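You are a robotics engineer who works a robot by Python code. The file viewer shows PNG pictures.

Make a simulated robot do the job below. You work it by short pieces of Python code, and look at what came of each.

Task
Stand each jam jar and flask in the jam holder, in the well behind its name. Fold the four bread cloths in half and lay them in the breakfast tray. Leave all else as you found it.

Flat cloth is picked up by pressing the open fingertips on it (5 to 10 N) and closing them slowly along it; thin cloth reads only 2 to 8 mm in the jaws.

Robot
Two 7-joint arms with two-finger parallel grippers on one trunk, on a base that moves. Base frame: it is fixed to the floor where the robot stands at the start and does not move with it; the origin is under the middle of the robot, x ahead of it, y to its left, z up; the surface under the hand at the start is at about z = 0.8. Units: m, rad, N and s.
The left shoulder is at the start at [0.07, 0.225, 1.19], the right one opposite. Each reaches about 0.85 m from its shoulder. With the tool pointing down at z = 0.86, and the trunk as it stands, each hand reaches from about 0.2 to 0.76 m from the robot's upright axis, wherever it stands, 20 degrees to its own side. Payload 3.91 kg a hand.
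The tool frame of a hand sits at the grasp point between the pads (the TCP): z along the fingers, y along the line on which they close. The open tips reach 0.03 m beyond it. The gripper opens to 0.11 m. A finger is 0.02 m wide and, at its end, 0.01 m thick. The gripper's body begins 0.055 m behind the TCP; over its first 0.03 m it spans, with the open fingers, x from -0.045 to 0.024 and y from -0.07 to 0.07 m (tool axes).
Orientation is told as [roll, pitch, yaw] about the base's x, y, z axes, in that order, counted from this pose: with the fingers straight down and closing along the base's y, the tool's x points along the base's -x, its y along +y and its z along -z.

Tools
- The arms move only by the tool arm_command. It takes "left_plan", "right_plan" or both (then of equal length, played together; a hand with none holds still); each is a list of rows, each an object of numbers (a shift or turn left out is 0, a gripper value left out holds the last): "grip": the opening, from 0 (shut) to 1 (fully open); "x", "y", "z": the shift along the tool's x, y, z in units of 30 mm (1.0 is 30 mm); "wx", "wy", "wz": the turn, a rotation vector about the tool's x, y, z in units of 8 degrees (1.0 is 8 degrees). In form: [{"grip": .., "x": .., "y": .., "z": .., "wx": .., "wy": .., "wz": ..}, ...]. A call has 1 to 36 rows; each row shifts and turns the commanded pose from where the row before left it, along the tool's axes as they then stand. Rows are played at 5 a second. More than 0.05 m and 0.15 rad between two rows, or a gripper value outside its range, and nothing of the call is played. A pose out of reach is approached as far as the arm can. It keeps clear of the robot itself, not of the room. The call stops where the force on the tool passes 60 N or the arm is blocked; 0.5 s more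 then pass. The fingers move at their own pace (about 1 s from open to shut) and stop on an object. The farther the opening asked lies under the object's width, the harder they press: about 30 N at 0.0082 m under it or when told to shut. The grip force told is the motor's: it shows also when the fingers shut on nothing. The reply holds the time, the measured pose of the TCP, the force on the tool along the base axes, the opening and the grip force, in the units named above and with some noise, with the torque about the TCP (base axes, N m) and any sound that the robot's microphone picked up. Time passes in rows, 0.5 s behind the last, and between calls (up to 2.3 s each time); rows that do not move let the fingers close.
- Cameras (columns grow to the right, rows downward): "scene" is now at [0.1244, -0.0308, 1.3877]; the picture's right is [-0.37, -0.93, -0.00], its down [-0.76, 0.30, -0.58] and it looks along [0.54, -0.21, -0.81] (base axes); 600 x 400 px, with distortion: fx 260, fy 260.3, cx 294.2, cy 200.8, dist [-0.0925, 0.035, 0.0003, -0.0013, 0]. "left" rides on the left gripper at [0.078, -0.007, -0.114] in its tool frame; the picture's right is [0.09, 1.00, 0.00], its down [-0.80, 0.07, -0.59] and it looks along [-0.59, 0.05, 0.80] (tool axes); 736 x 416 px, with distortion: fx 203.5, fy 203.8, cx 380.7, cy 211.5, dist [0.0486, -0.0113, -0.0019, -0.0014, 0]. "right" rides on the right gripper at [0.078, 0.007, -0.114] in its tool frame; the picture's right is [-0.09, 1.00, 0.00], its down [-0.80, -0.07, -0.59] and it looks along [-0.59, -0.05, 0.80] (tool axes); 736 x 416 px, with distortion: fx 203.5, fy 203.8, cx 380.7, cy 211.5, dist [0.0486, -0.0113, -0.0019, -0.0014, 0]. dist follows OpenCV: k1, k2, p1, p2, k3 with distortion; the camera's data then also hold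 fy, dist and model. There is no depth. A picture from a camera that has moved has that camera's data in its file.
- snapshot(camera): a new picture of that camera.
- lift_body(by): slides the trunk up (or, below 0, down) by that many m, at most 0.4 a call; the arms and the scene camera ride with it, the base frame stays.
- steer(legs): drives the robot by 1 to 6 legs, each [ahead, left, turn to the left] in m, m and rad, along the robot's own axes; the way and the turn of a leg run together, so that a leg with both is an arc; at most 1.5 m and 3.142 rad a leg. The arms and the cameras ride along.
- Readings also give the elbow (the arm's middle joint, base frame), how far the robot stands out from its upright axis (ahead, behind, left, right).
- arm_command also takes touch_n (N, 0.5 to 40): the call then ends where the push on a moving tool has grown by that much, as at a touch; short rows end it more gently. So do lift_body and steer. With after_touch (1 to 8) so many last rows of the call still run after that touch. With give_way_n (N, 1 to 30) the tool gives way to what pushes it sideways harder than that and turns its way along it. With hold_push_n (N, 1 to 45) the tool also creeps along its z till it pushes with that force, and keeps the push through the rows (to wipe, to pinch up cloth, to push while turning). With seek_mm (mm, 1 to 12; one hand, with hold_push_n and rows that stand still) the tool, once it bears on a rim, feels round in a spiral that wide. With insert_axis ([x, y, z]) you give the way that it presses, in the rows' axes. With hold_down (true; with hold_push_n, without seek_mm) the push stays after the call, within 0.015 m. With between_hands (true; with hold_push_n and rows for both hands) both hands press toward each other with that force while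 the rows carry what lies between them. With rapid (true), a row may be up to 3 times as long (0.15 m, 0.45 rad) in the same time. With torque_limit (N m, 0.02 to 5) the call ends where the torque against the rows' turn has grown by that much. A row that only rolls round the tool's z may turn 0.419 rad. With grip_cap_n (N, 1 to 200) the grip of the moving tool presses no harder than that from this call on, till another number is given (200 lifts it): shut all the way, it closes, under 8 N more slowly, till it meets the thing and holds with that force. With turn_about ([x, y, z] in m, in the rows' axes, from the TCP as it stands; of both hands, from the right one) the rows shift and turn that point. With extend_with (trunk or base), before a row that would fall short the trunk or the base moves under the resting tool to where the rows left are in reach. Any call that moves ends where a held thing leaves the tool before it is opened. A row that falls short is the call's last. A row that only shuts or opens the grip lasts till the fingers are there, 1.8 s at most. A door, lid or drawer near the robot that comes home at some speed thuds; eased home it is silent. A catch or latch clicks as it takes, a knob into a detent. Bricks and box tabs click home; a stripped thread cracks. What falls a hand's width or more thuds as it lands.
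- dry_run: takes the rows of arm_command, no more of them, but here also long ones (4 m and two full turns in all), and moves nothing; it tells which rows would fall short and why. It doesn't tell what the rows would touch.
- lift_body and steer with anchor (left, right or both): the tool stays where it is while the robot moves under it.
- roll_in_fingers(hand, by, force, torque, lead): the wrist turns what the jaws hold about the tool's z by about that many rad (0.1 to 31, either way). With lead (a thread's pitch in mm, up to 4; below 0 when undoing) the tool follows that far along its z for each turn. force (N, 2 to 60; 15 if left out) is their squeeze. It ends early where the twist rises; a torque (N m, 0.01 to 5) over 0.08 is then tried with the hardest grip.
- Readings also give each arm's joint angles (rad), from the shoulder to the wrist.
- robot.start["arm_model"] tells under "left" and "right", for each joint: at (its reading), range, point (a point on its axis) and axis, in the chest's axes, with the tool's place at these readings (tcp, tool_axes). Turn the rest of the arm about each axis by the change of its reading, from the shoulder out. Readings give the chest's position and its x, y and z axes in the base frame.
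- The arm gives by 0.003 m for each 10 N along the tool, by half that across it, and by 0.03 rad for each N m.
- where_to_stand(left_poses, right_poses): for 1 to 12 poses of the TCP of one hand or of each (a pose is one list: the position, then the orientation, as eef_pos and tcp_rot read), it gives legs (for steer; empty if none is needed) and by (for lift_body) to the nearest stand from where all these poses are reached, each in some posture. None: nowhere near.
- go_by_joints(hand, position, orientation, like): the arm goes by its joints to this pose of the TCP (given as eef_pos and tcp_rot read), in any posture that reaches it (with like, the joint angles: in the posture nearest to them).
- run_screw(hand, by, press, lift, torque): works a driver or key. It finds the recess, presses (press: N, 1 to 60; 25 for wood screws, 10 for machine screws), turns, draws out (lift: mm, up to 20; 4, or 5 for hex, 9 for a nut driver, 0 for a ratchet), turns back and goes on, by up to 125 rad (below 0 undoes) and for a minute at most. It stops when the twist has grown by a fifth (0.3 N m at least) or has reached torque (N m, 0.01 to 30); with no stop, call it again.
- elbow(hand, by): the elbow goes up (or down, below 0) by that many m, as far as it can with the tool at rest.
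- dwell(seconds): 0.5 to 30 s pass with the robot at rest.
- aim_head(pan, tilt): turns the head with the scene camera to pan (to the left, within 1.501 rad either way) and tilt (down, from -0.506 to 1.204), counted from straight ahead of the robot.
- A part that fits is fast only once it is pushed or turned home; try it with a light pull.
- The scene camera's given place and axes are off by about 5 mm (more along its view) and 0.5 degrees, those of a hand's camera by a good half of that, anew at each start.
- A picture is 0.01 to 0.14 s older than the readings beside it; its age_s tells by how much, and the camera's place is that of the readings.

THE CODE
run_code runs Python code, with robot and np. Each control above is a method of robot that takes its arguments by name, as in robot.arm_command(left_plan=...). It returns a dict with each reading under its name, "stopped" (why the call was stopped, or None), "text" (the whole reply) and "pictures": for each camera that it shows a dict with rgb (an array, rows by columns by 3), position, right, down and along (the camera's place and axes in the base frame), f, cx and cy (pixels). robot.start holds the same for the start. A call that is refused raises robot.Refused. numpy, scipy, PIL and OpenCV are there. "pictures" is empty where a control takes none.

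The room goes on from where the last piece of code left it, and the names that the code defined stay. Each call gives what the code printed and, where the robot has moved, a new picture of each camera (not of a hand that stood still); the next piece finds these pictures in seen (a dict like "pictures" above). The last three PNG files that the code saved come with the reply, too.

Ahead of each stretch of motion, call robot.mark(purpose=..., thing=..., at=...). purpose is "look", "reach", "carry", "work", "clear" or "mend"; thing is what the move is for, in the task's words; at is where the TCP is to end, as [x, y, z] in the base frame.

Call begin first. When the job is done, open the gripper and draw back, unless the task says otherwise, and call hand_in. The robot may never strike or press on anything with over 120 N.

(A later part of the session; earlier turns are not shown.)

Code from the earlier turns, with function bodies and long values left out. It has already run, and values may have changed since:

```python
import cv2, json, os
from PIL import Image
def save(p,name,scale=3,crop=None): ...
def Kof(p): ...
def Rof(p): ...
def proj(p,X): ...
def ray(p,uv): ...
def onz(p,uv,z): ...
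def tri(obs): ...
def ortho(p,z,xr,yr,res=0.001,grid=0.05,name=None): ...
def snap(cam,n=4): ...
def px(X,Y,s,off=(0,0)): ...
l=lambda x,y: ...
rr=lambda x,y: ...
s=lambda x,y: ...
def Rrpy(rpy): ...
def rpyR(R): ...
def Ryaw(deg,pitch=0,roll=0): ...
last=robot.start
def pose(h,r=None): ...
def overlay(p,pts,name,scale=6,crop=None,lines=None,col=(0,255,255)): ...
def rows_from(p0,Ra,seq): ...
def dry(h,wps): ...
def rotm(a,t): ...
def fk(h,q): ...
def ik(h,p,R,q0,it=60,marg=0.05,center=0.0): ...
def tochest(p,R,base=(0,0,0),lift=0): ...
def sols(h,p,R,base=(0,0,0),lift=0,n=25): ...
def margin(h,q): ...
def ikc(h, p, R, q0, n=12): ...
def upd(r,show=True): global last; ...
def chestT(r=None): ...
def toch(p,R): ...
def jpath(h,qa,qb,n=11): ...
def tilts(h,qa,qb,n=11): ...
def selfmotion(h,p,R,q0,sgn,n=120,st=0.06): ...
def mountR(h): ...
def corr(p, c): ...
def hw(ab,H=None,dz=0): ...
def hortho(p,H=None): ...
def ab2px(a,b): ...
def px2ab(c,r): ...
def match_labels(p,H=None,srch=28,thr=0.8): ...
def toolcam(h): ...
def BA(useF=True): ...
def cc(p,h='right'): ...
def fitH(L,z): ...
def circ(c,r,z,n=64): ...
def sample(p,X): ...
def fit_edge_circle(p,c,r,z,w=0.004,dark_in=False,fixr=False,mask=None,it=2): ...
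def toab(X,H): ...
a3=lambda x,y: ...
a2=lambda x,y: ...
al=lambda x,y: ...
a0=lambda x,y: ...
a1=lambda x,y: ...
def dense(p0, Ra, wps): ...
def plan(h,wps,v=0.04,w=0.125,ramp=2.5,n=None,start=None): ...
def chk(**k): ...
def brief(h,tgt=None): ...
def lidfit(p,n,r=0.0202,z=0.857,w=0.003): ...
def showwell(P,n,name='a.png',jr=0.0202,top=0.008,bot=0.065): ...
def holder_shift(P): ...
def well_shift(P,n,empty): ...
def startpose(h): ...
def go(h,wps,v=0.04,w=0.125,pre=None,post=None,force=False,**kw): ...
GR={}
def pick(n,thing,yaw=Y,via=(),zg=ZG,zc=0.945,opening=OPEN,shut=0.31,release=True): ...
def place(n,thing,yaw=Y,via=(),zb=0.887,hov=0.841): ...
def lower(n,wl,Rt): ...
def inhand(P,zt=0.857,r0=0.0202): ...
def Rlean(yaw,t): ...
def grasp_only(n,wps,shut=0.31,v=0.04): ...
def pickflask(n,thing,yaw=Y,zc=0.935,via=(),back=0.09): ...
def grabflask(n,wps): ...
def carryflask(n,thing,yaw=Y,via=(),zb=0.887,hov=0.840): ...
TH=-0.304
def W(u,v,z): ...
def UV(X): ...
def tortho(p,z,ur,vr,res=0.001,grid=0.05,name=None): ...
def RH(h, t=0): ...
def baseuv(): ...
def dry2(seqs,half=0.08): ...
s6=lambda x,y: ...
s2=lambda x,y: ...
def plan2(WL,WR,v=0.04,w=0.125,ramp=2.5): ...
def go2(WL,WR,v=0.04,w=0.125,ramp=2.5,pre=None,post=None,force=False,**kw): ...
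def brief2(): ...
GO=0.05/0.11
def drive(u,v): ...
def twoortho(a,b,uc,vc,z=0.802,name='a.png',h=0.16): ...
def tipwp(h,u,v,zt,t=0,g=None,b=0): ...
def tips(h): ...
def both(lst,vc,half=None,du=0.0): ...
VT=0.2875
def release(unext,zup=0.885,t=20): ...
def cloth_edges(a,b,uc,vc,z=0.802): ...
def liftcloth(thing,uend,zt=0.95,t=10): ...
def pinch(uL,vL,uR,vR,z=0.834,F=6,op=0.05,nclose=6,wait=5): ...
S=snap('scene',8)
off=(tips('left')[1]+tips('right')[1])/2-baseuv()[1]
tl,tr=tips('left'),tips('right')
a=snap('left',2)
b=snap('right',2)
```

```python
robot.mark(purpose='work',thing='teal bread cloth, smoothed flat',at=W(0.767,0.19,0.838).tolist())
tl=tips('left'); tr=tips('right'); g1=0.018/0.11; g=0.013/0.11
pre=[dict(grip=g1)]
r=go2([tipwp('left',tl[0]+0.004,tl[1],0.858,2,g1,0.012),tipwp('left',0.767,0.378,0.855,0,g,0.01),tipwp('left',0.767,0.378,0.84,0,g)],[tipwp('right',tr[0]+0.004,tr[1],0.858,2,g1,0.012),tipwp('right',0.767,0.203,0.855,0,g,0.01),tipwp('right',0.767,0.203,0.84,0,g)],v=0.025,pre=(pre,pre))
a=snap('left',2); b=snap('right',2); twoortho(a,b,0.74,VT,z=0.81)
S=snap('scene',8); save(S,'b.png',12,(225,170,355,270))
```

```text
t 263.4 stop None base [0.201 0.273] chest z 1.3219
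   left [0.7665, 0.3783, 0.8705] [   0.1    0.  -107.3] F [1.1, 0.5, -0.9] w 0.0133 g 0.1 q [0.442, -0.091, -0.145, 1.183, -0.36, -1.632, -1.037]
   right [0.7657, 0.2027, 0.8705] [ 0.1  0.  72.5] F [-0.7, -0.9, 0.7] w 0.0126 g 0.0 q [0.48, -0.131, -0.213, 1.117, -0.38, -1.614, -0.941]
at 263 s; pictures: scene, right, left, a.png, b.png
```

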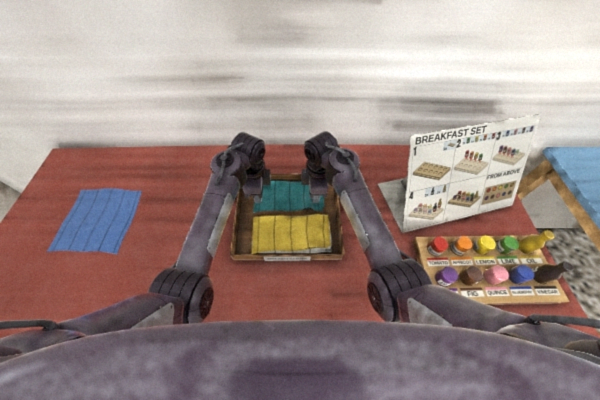

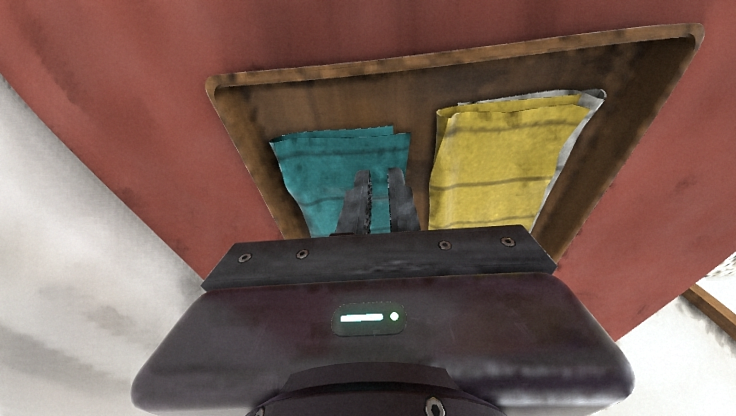

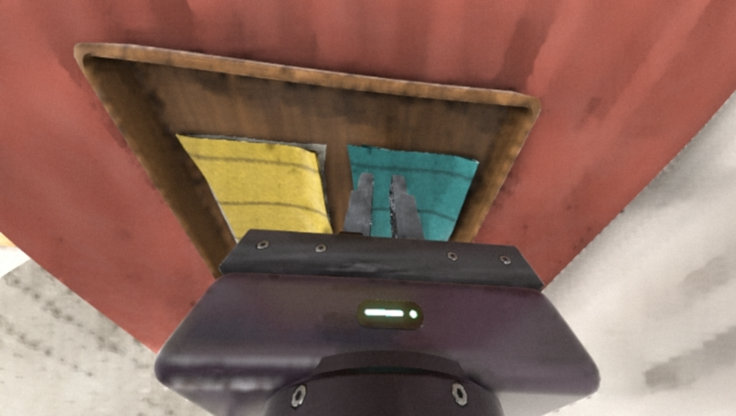

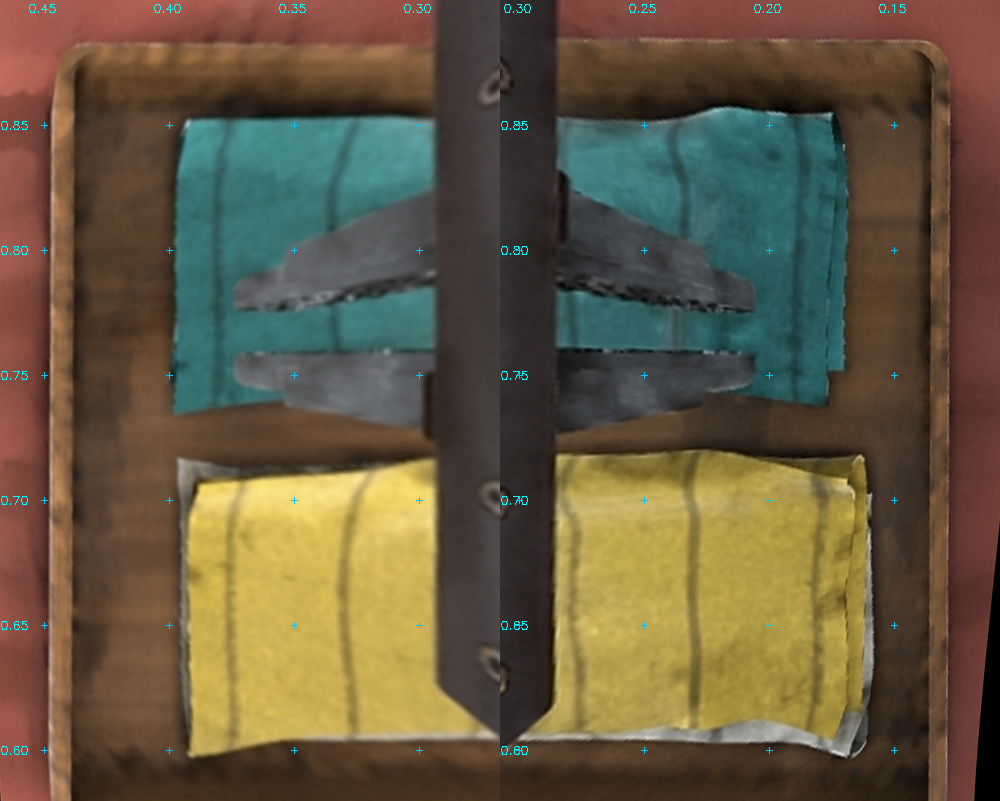

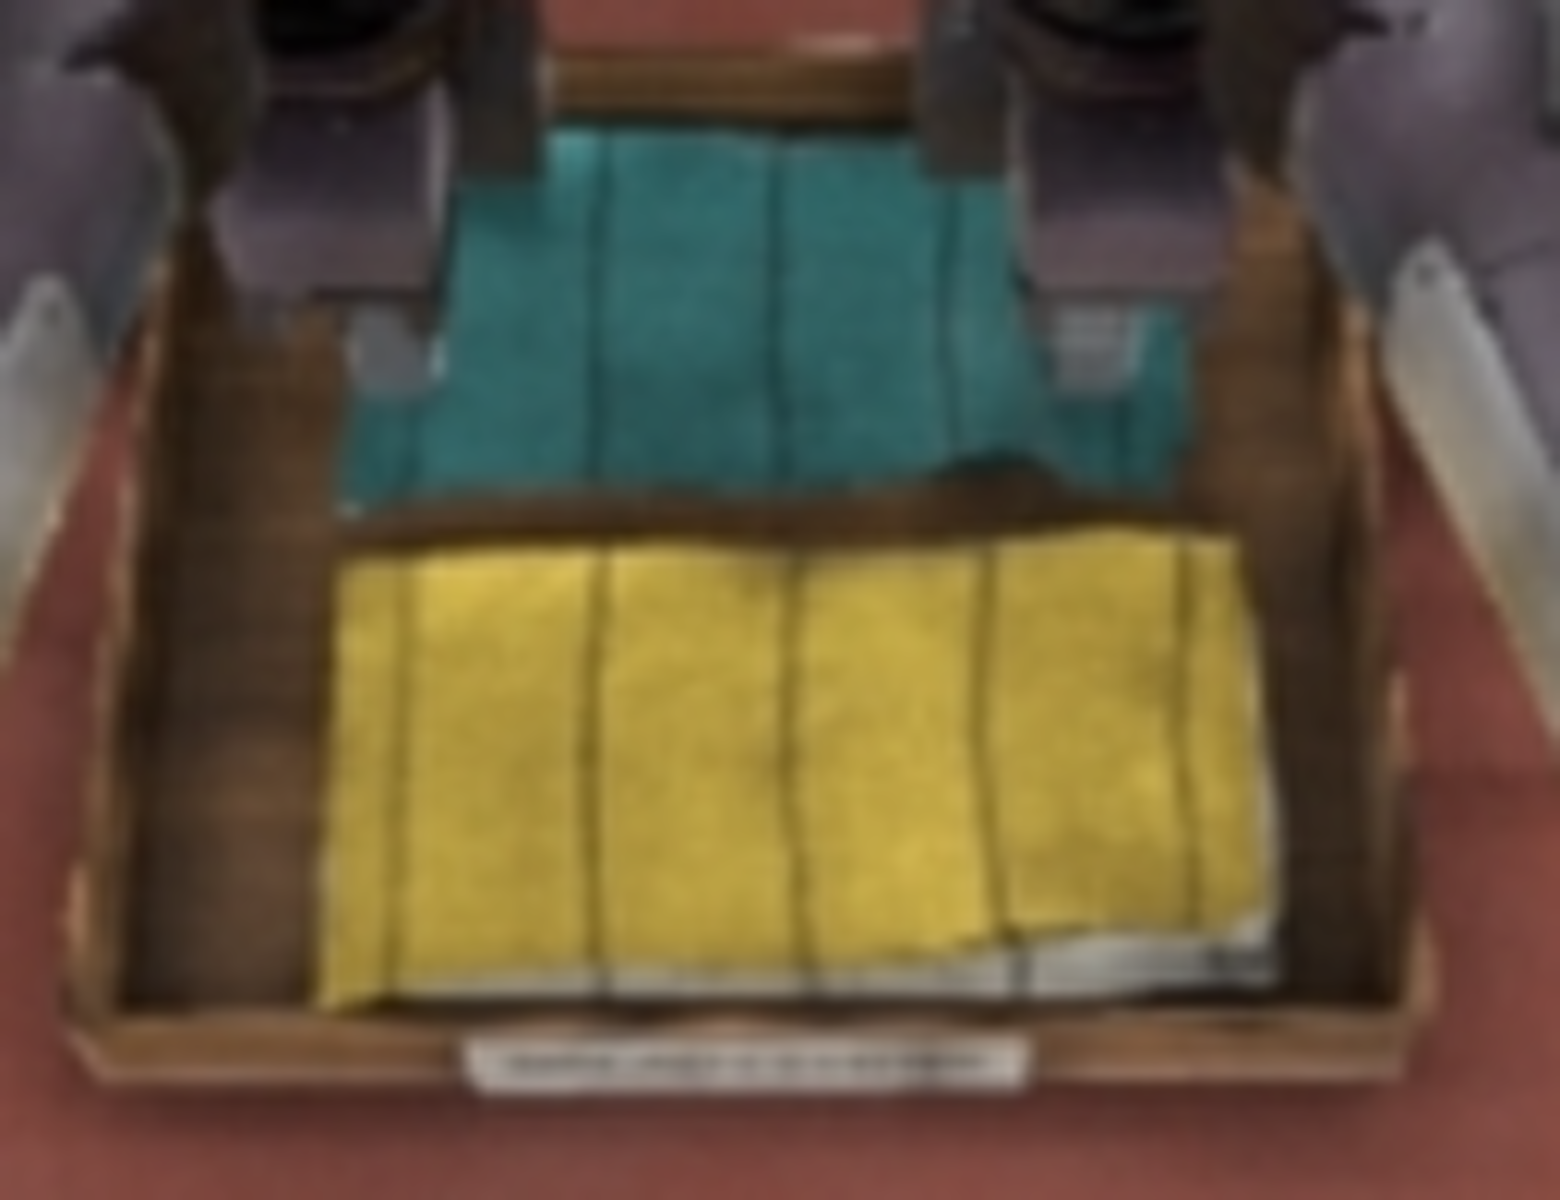

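```python
robot.mark(purpose='reach',thing='blue bread cloth',at=W(0.715,0.906,0.832).tolist())
HB=0.088
r=go2(*both([(0.765,0.875,0,GO)],0.289,half=HB),v=0.03)
off=(tips('left')[1]+tips('right')[1])/2-baseuv()[1]
drive(0.15,0.906-off)
a=snap('left',2); b=snap('right',2); twoortho(a,b,0.714,0.906); E=cloth_edges(a,b,0.714,0.906); print(E)
```

```text
t 264.5 stop None base [0.201 0.273] chest z 1.3219
   left [0.7655, 0.3771, 0.9052] [   0.     0.  -107.3] F [0.6, -0.6, -0.7] w 0.0502 g 0.2 q [0.442, -0.119, -0.115, 1.271, -0.374, -1.731, -1.042]
   right [0.7648, 0.2009, 0.9051] [ 0.2  0.  72.5] F [-0.8, 0.8, -0.9] w 0.0496 g 0.2 q [0.475, -0.155, -0.175, 1.211, -0.4, -1.716, -0.949]
t 268.3 stop None base [0.15 0.89] chest z 1.3219
   left [0.7154, 0.9928, 0.9056] [   0.     0.  -107.5] F [0.8, -0.1, -0.1] w 0.0502 g 0.1 q [0.442, -0.119, -0.115, 1.272, -0.374, -1.731, -1.042]
   right [0.7144, 0.8162, 0.9051] [ 0.2  0.  72.3] F [-0.3, 0.4, -0.4] w 0.0496 g 0.0 q [0.476, -0.155, -0.175, 1.21, -0.4, -1.717, -0.949]
{'left': {0.08: (np.float64(0.609), np.float64(0.8302), np.float64(0.7196)), 0.1: (np.float64(0.6075), np.float64(0.8301), np.float64(0.7188)), 'v': [np.float64(1.0266), np.float64(1.0241), np.float64(1.0189)]}, 'right': {0.08: (np.float64(0.6026), np.float64(0.8272), np.float64(0.7149)), 0.1: (np.float64(0.5992), np.float64(0.8265), np.float64(0.7129)), 'v': [np.float64(0.7986), np.float64(0.7896), np.float64(0.7914)]}}
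at 268 s; pictures: scene, right, left, a.png
```

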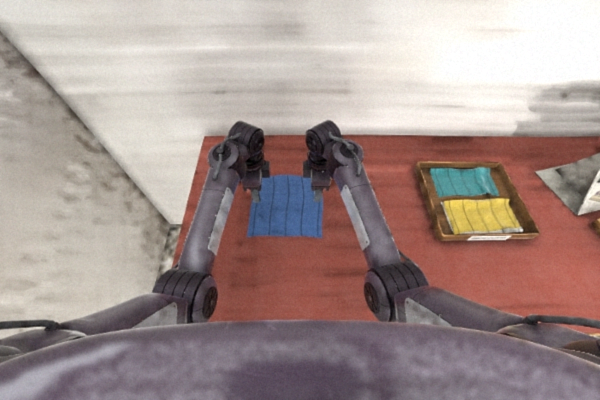

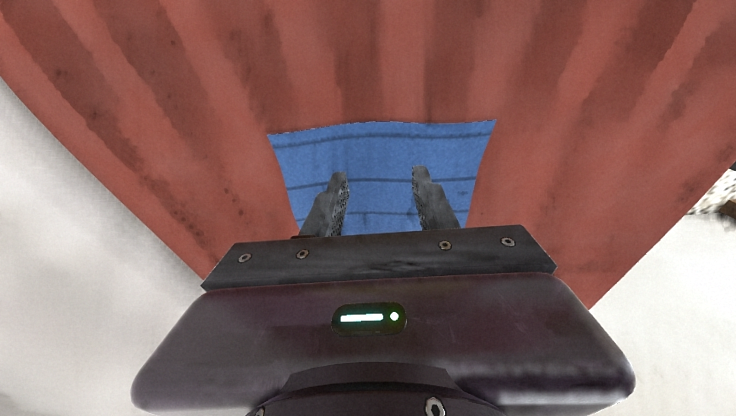

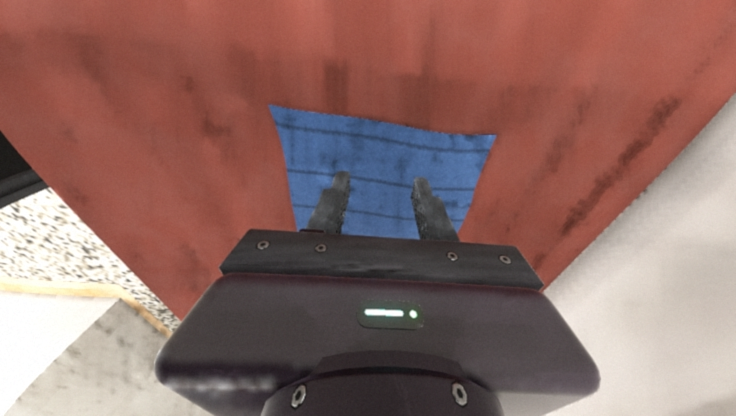

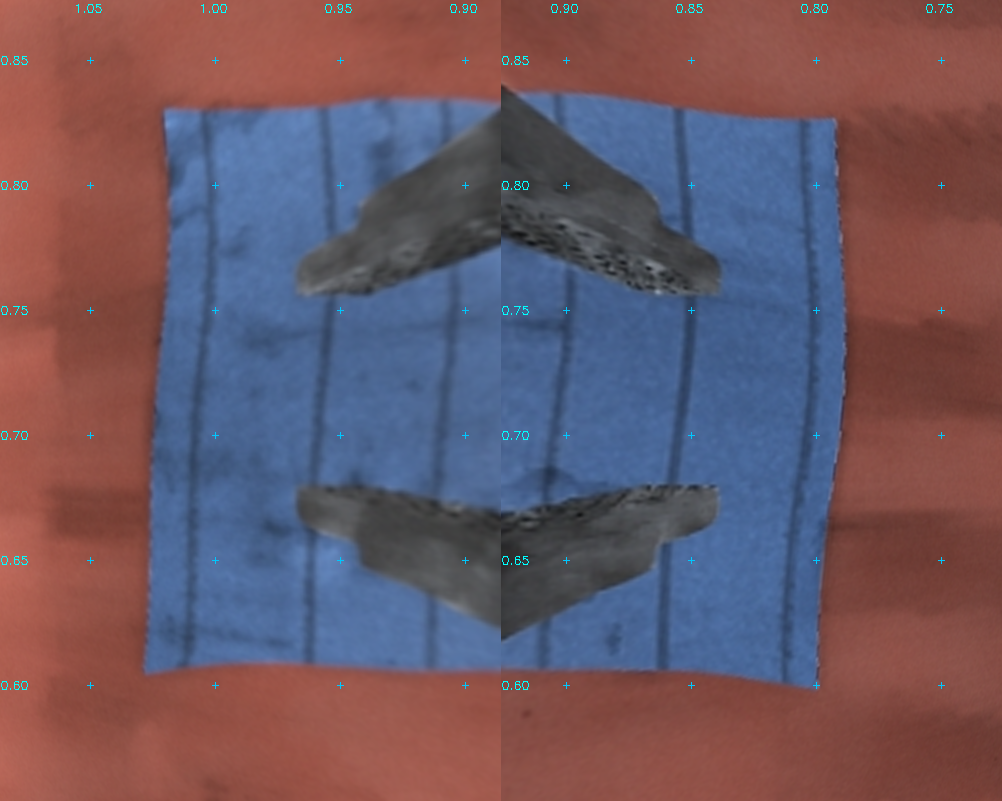

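```python
uL,vL,uR,vR=0.718,0.994,0.7145,0.818; z=0.834; op=0.05
WL=[(W(uL,vL,z+0.02),RH('left'),op/0.11,0.015),(W(uL,vL,z),RH('left'),op/0.11)]; WR=[(W(uR,vR,z+0.02),RH('right'),op/0.11,0.015),(W(uR,vR,z),RH('right'),op/0.11)]
if go2(WL,WR,v=0.03) is not None:
    rows=[dict()]*5+[dict(grip=float(g),x=0.00015/0.03) for g in np.linspace(op/0.11,0.022/0.11,5)[1:]]+[dict(grip=0.0)]
    r=upd(robot.arm_command(left_plan=rows,right_plan=rows,hold_push_n=5.5,grip_cap_n=25),False); brief2()
a=snap('left',2); b=snap('right',2); twoortho(a,b,0.714,0.906);
```

```text
t 270.3 stop None base [0.151 0.892] chest z 1.3219
   left [0.7182, 0.9941, 0.8339] [   0.     0.  -107.5] F [-0.2, 0.1, 1.0] w 0.0502 g 0.1 q [0.463, -0.07, -0.182, 1.058, -0.349, -1.517, -1.023]
   right [0.7146, 0.819, 0.8343] [-0.1  0.1 72.3] F [1.0, 0.5, 0.4] w 0.0496 g 0.0 q [0.494, -0.106, -0.257, 1.007, -0.368, -1.501, -0.929]
t 274.1 stop None base [0.149 0.892] chest z 1.322
   left [0.7192, 0.9944, 0.8316] [   0.3    0.  -107.5] F [-0.1, 0.4, 6.5] w 0.0024 g 23.5 q [0.468, -0.066, -0.187, 1.044, -0.347, -1.503, -1.023]
   right [0.7153, 0.8192, 0.8322] [-0.2  0.  72.8] F [2.5, 0.9, 4.4] w 0.0024 g 29.4 q [0.501, -0.106, -0.258, 0.99, -0.372, -1.487, -0.934]
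at 274 s; pictures: scene, right, left, a.png
```

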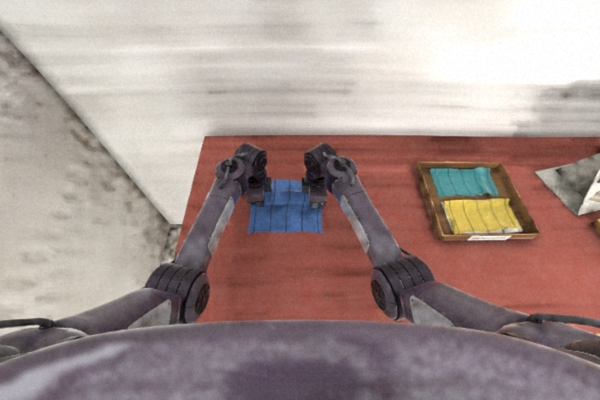

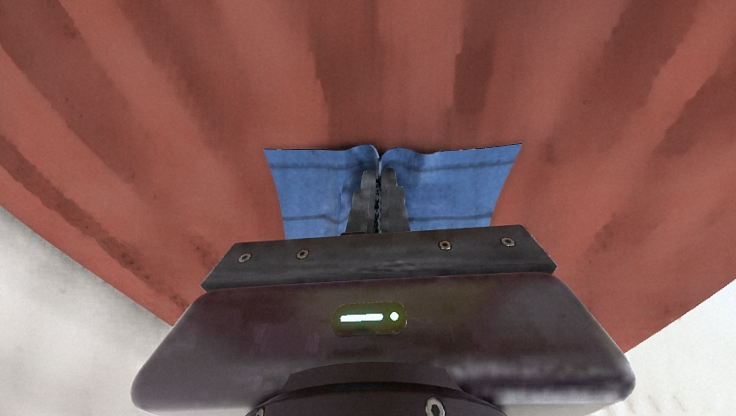

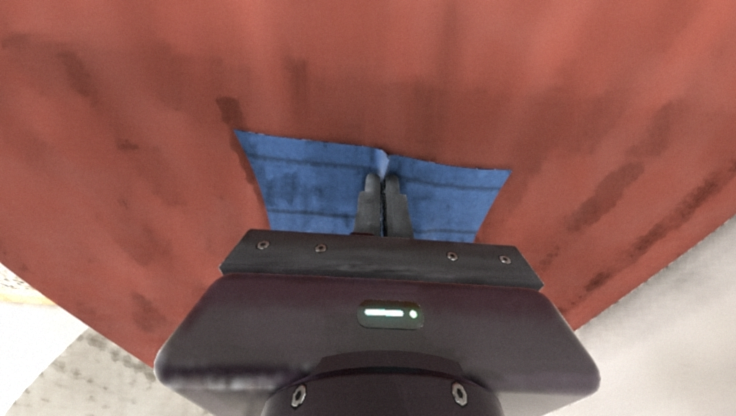

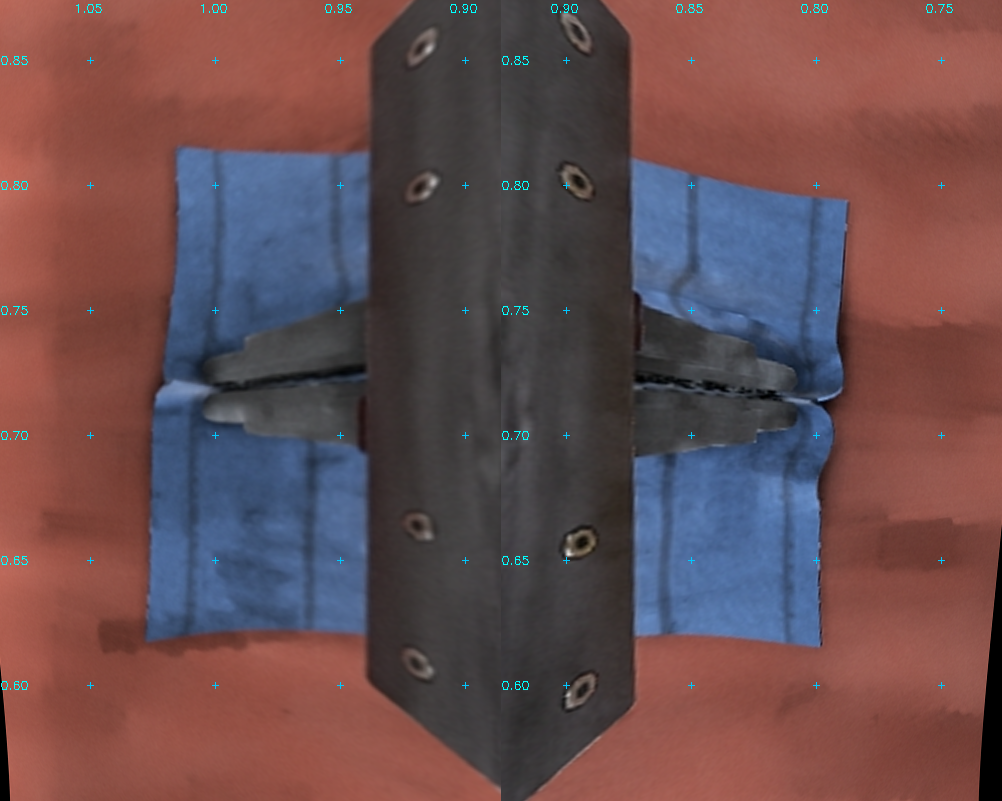

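```python
def liftcloth(thing,uend,zt=0.95,t=10,t0=0):
    tl,tr=tips('left'),tips('right'); u=(tl[0]+tr[0])/2; vc=(tl[1]+tr[1])/2; GR['half']=(tl[1]-tr[1])/2; du=tl[0]-tr[0]
    robot.mark(purpose='work',thing=thing+', folded in half',at=W(uend,vc,zt+0.03).tolist())
    WL,WR=both([(u,0.90,0,None,0.03),(uend,zt,t,None)],vc)
    WL[0]=tipwp('left',u+du/2,tl[1],0.90,t0,None,0.03); WR[0]=tipwp('right',u-du/2,tr[1],0.90,t0,None,0.03)
    r=go2(WL,WR,v=0.025)
    a=snap('left',2); b=snap('right',2)
    Image.fromarray(np.hstack([cv2.resize(p['rgb'][60:250,270:490],None,fx=3,fy=3,interpolation=cv2.INTER_CUBIC) for p in (a,b)])).save('b.png')
    return r
r=liftcloth('blue bread cloth',0.805,0.955,15,3)
S=snap('scene',8); save(S,'a.png',10,(230,130,360,220))
```

```text
t 276.7 stop None base [0.151 0.892] chest z 1.3219
   left [0.7972, 0.9943, 0.9811] [  15.     0.1 -107.4] F [1.5, -0.2, 0.2] w 0.0024 g 23.6 q [0.611, -0.068, -0.173, 1.243, -0.38, -1.597, -0.998]
   right [0.7967, 0.8182, 0.9813] [-14.9   0.1  72.7] F [0.5, 1.6, 0.9] w 0.0024 g 29.7 q [0.653, -0.105, -0.244, 1.178, -0.403, -1.578, -0.911]
at 277 s; pictures: scene, right, left, b.png, a.png
```

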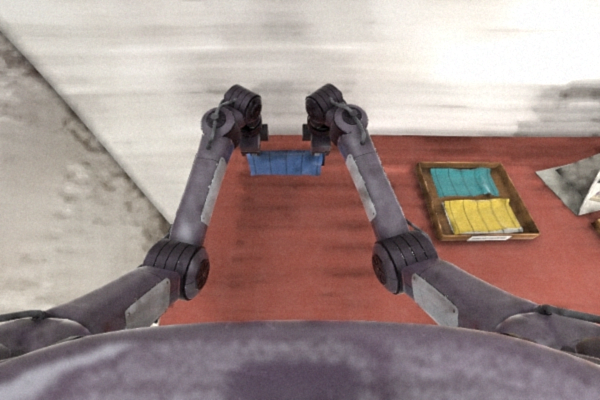

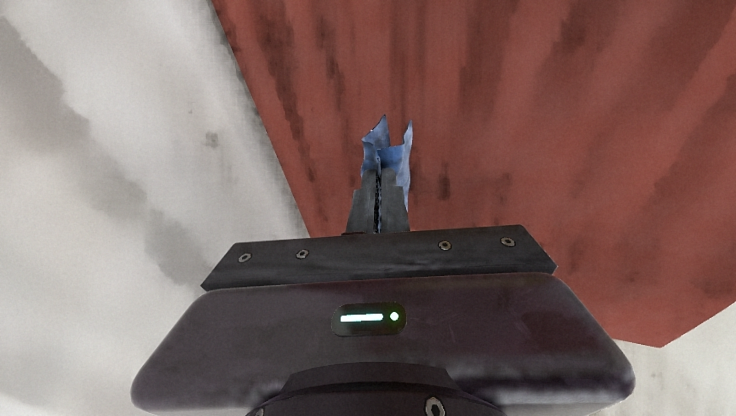

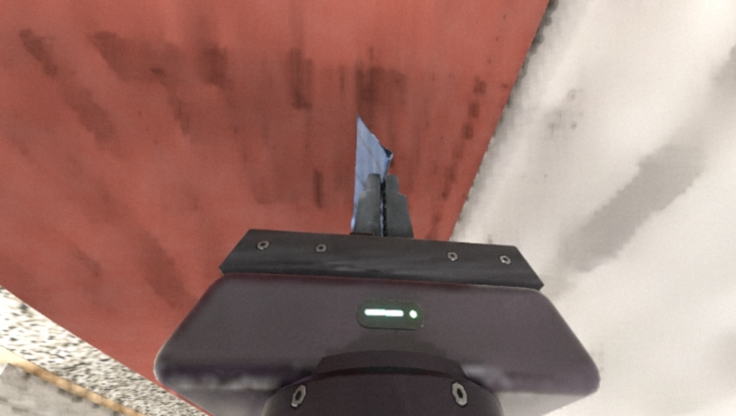

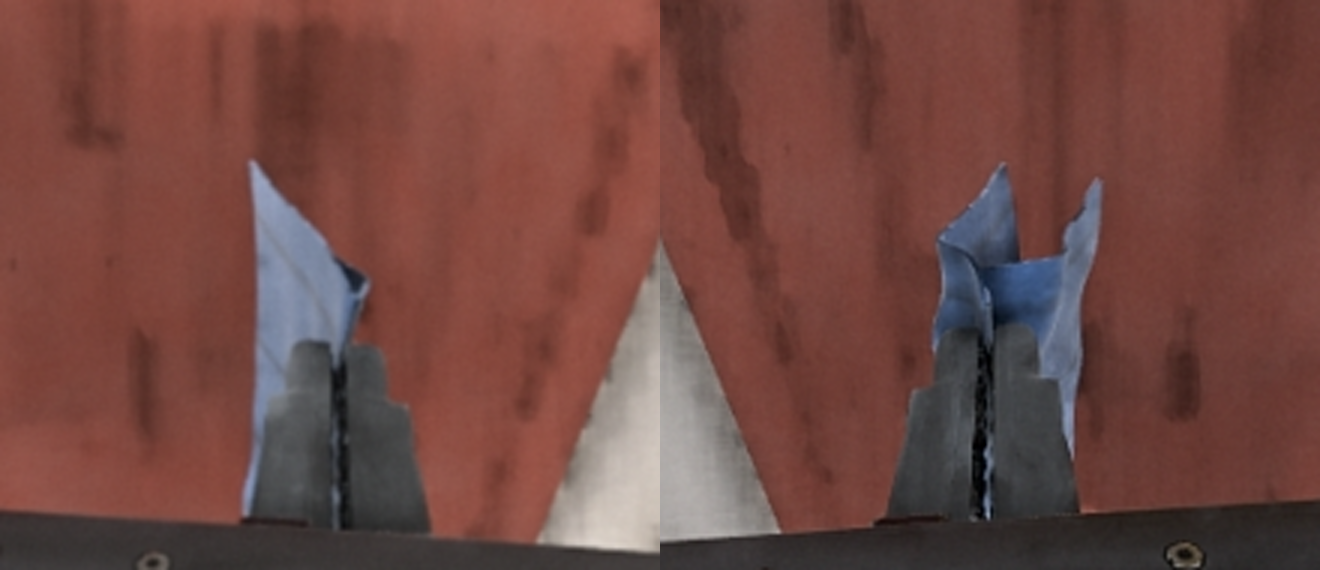

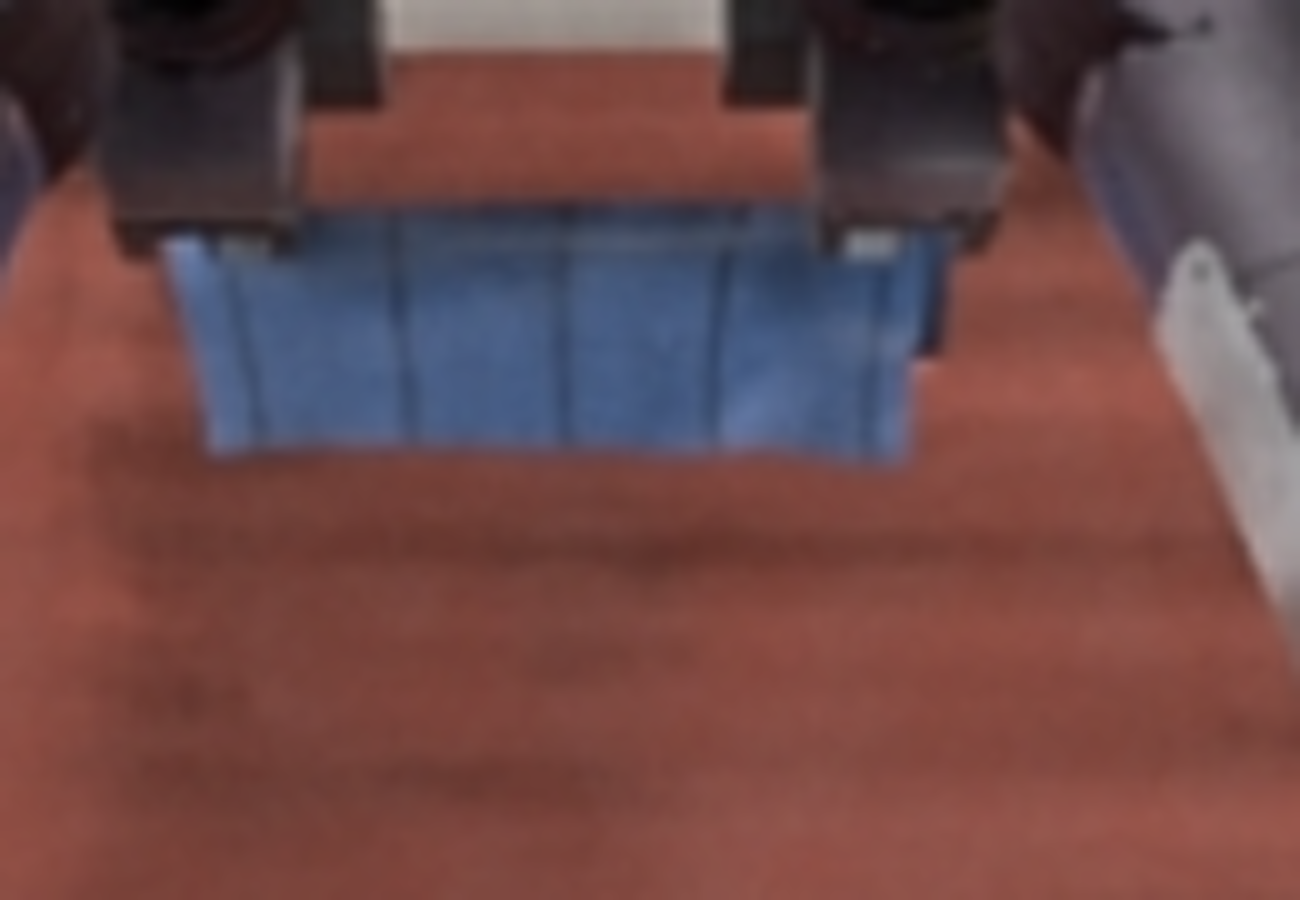

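```python
robot.mark(purpose='carry',thing='blue bread cloth',at=W(0.737,0.285,0.854).tolist())
off=(tips('left')[1]+tips('right')[1])/2-baseuv()[1]
drive(0.195,0.285-off+0.003)
r=go2(*both([(0.851,0.929,15,None,0.01),(0.81,0.892,17,None,0.02),(0.746,0.827,20)],0.285),v=0.014,ramp=2)
a=snap('left',2); b=snap('right',2); twoortho(a,b,0.74,VT,z=0.813);
```

```text
t 281.1 stop None base [0.196 0.278] chest z 1.3219
   left [0.841, 0.382, 0.9808] [  14.9   -0.1 -107.3] F [0.6, -1.3, 0.5] w 0.0024 g 23.4 q [0.611, -0.07, -0.169, 1.243, -0.382, -1.597, -1.0]
   right [0.8411, 0.2059, 0.9814] [-14.9   0.2  72.8] F [1.1, 2.2, -0.2] w 0.0024 g 29.9 q [0.653, -0.105, -0.244, 1.178, -0.401, -1.578, -0.911]
t 285.4 stop None base [0.194 0.276] chest z 1.3219
   left [0.7354, 0.3717, 0.8552] [  20.1    0.3 -107.4] F [1.1, 0.7, -1.1] w 0.0024 g 23.6 q [0.223, 0.154, -0.447, 1.501, -0.284, -1.309, -0.829]
   right [0.7367, 0.1961, 0.8542] [-20.1  -0.1  72.8] F [1.1, 1.5, -1.6] w 0.0024 g 29.3 q [0.267, 0.14, -0.506, 1.459, -0.314, -1.3, -0.756]
at 285 s; pictures: scene, right, left, a.png
```

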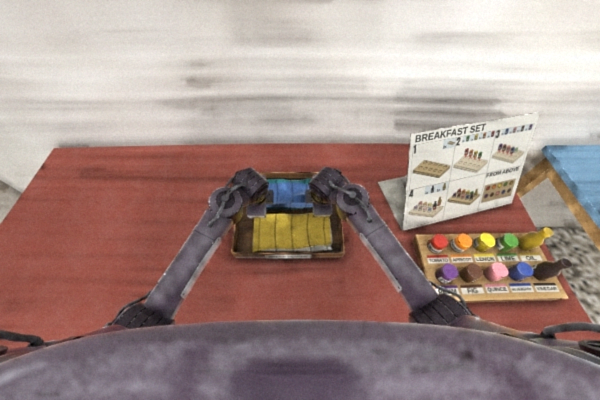

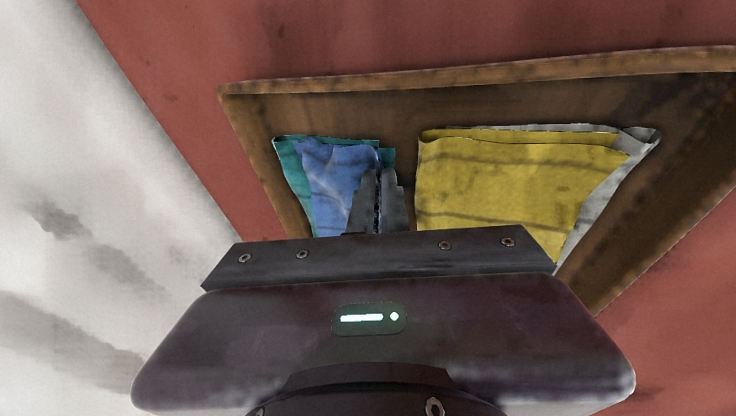

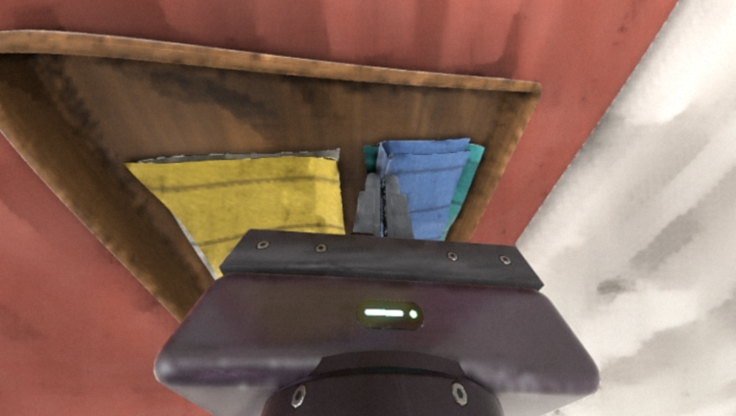

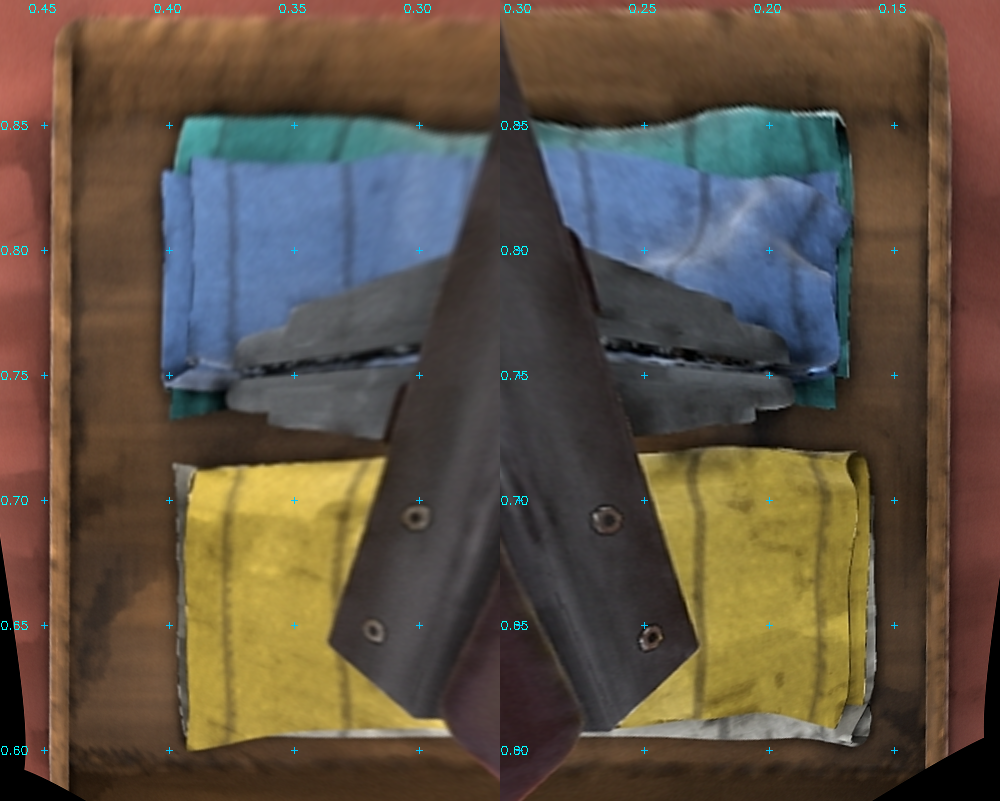

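```python
robot.mark(purpose='clear',thing='blue bread cloth',at=W(0.68,0.285,0.935).tolist())
tl=tips('left'); tr=tips('right'); u=(tl[0]+tr[0])/2; z=(tl[2]+tr[2])/2; vc=(tl[1]+tr[1])/2; g1=0.018/0.11
pre=[dict(grip=g1)]
r=go2(*both([(u-0.012,z+0.035,20,g1,0.012),(0.69,0.905,12,1.0)],vc,half=0.095),v=0.03,pre=(pre,pre))
a=snap('left',3); b=snap('right',3); twoortho(a,b,0.72,VT,z=0.813)
S=snap('scene',8); save(S,'b.png',12,(225,165,355,265))
Image.fromarray(np.hstack([cv2.resize(a['rgb'][40:245,260:560],None,fx=3,fy=3,interpolation=cv2.INTER_CUBIC),cv2.resize(b['rgb'][40:245,220:520],None,fx=3,fy=3,interpolation=cv2.INTER_CUBIC)])).save('c.png')
```

```text
t 288.1 stop None base [0.193 0.276] chest z 1.3219
   left [0.6843, 0.3797, 0.9337] [  11.9   -0.1 -107.5] F [0.7, 1.1, 0.9] w 0.1097 g 0.1 q [0.105, -0.033, -0.216, 1.789, -0.421, -1.705, -0.937]
   right [0.6834, 0.1892, 0.9345] [-12.   -0.1  72.5] F [1.5, 0.2, -1.6] w 0.1097 g 0.1 q [0.133, -0.04, -0.274, 1.759, -0.45, -1.707, -0.857]
at 288 s; pictures: scene, right, left, a.png, b.png, c.png
```

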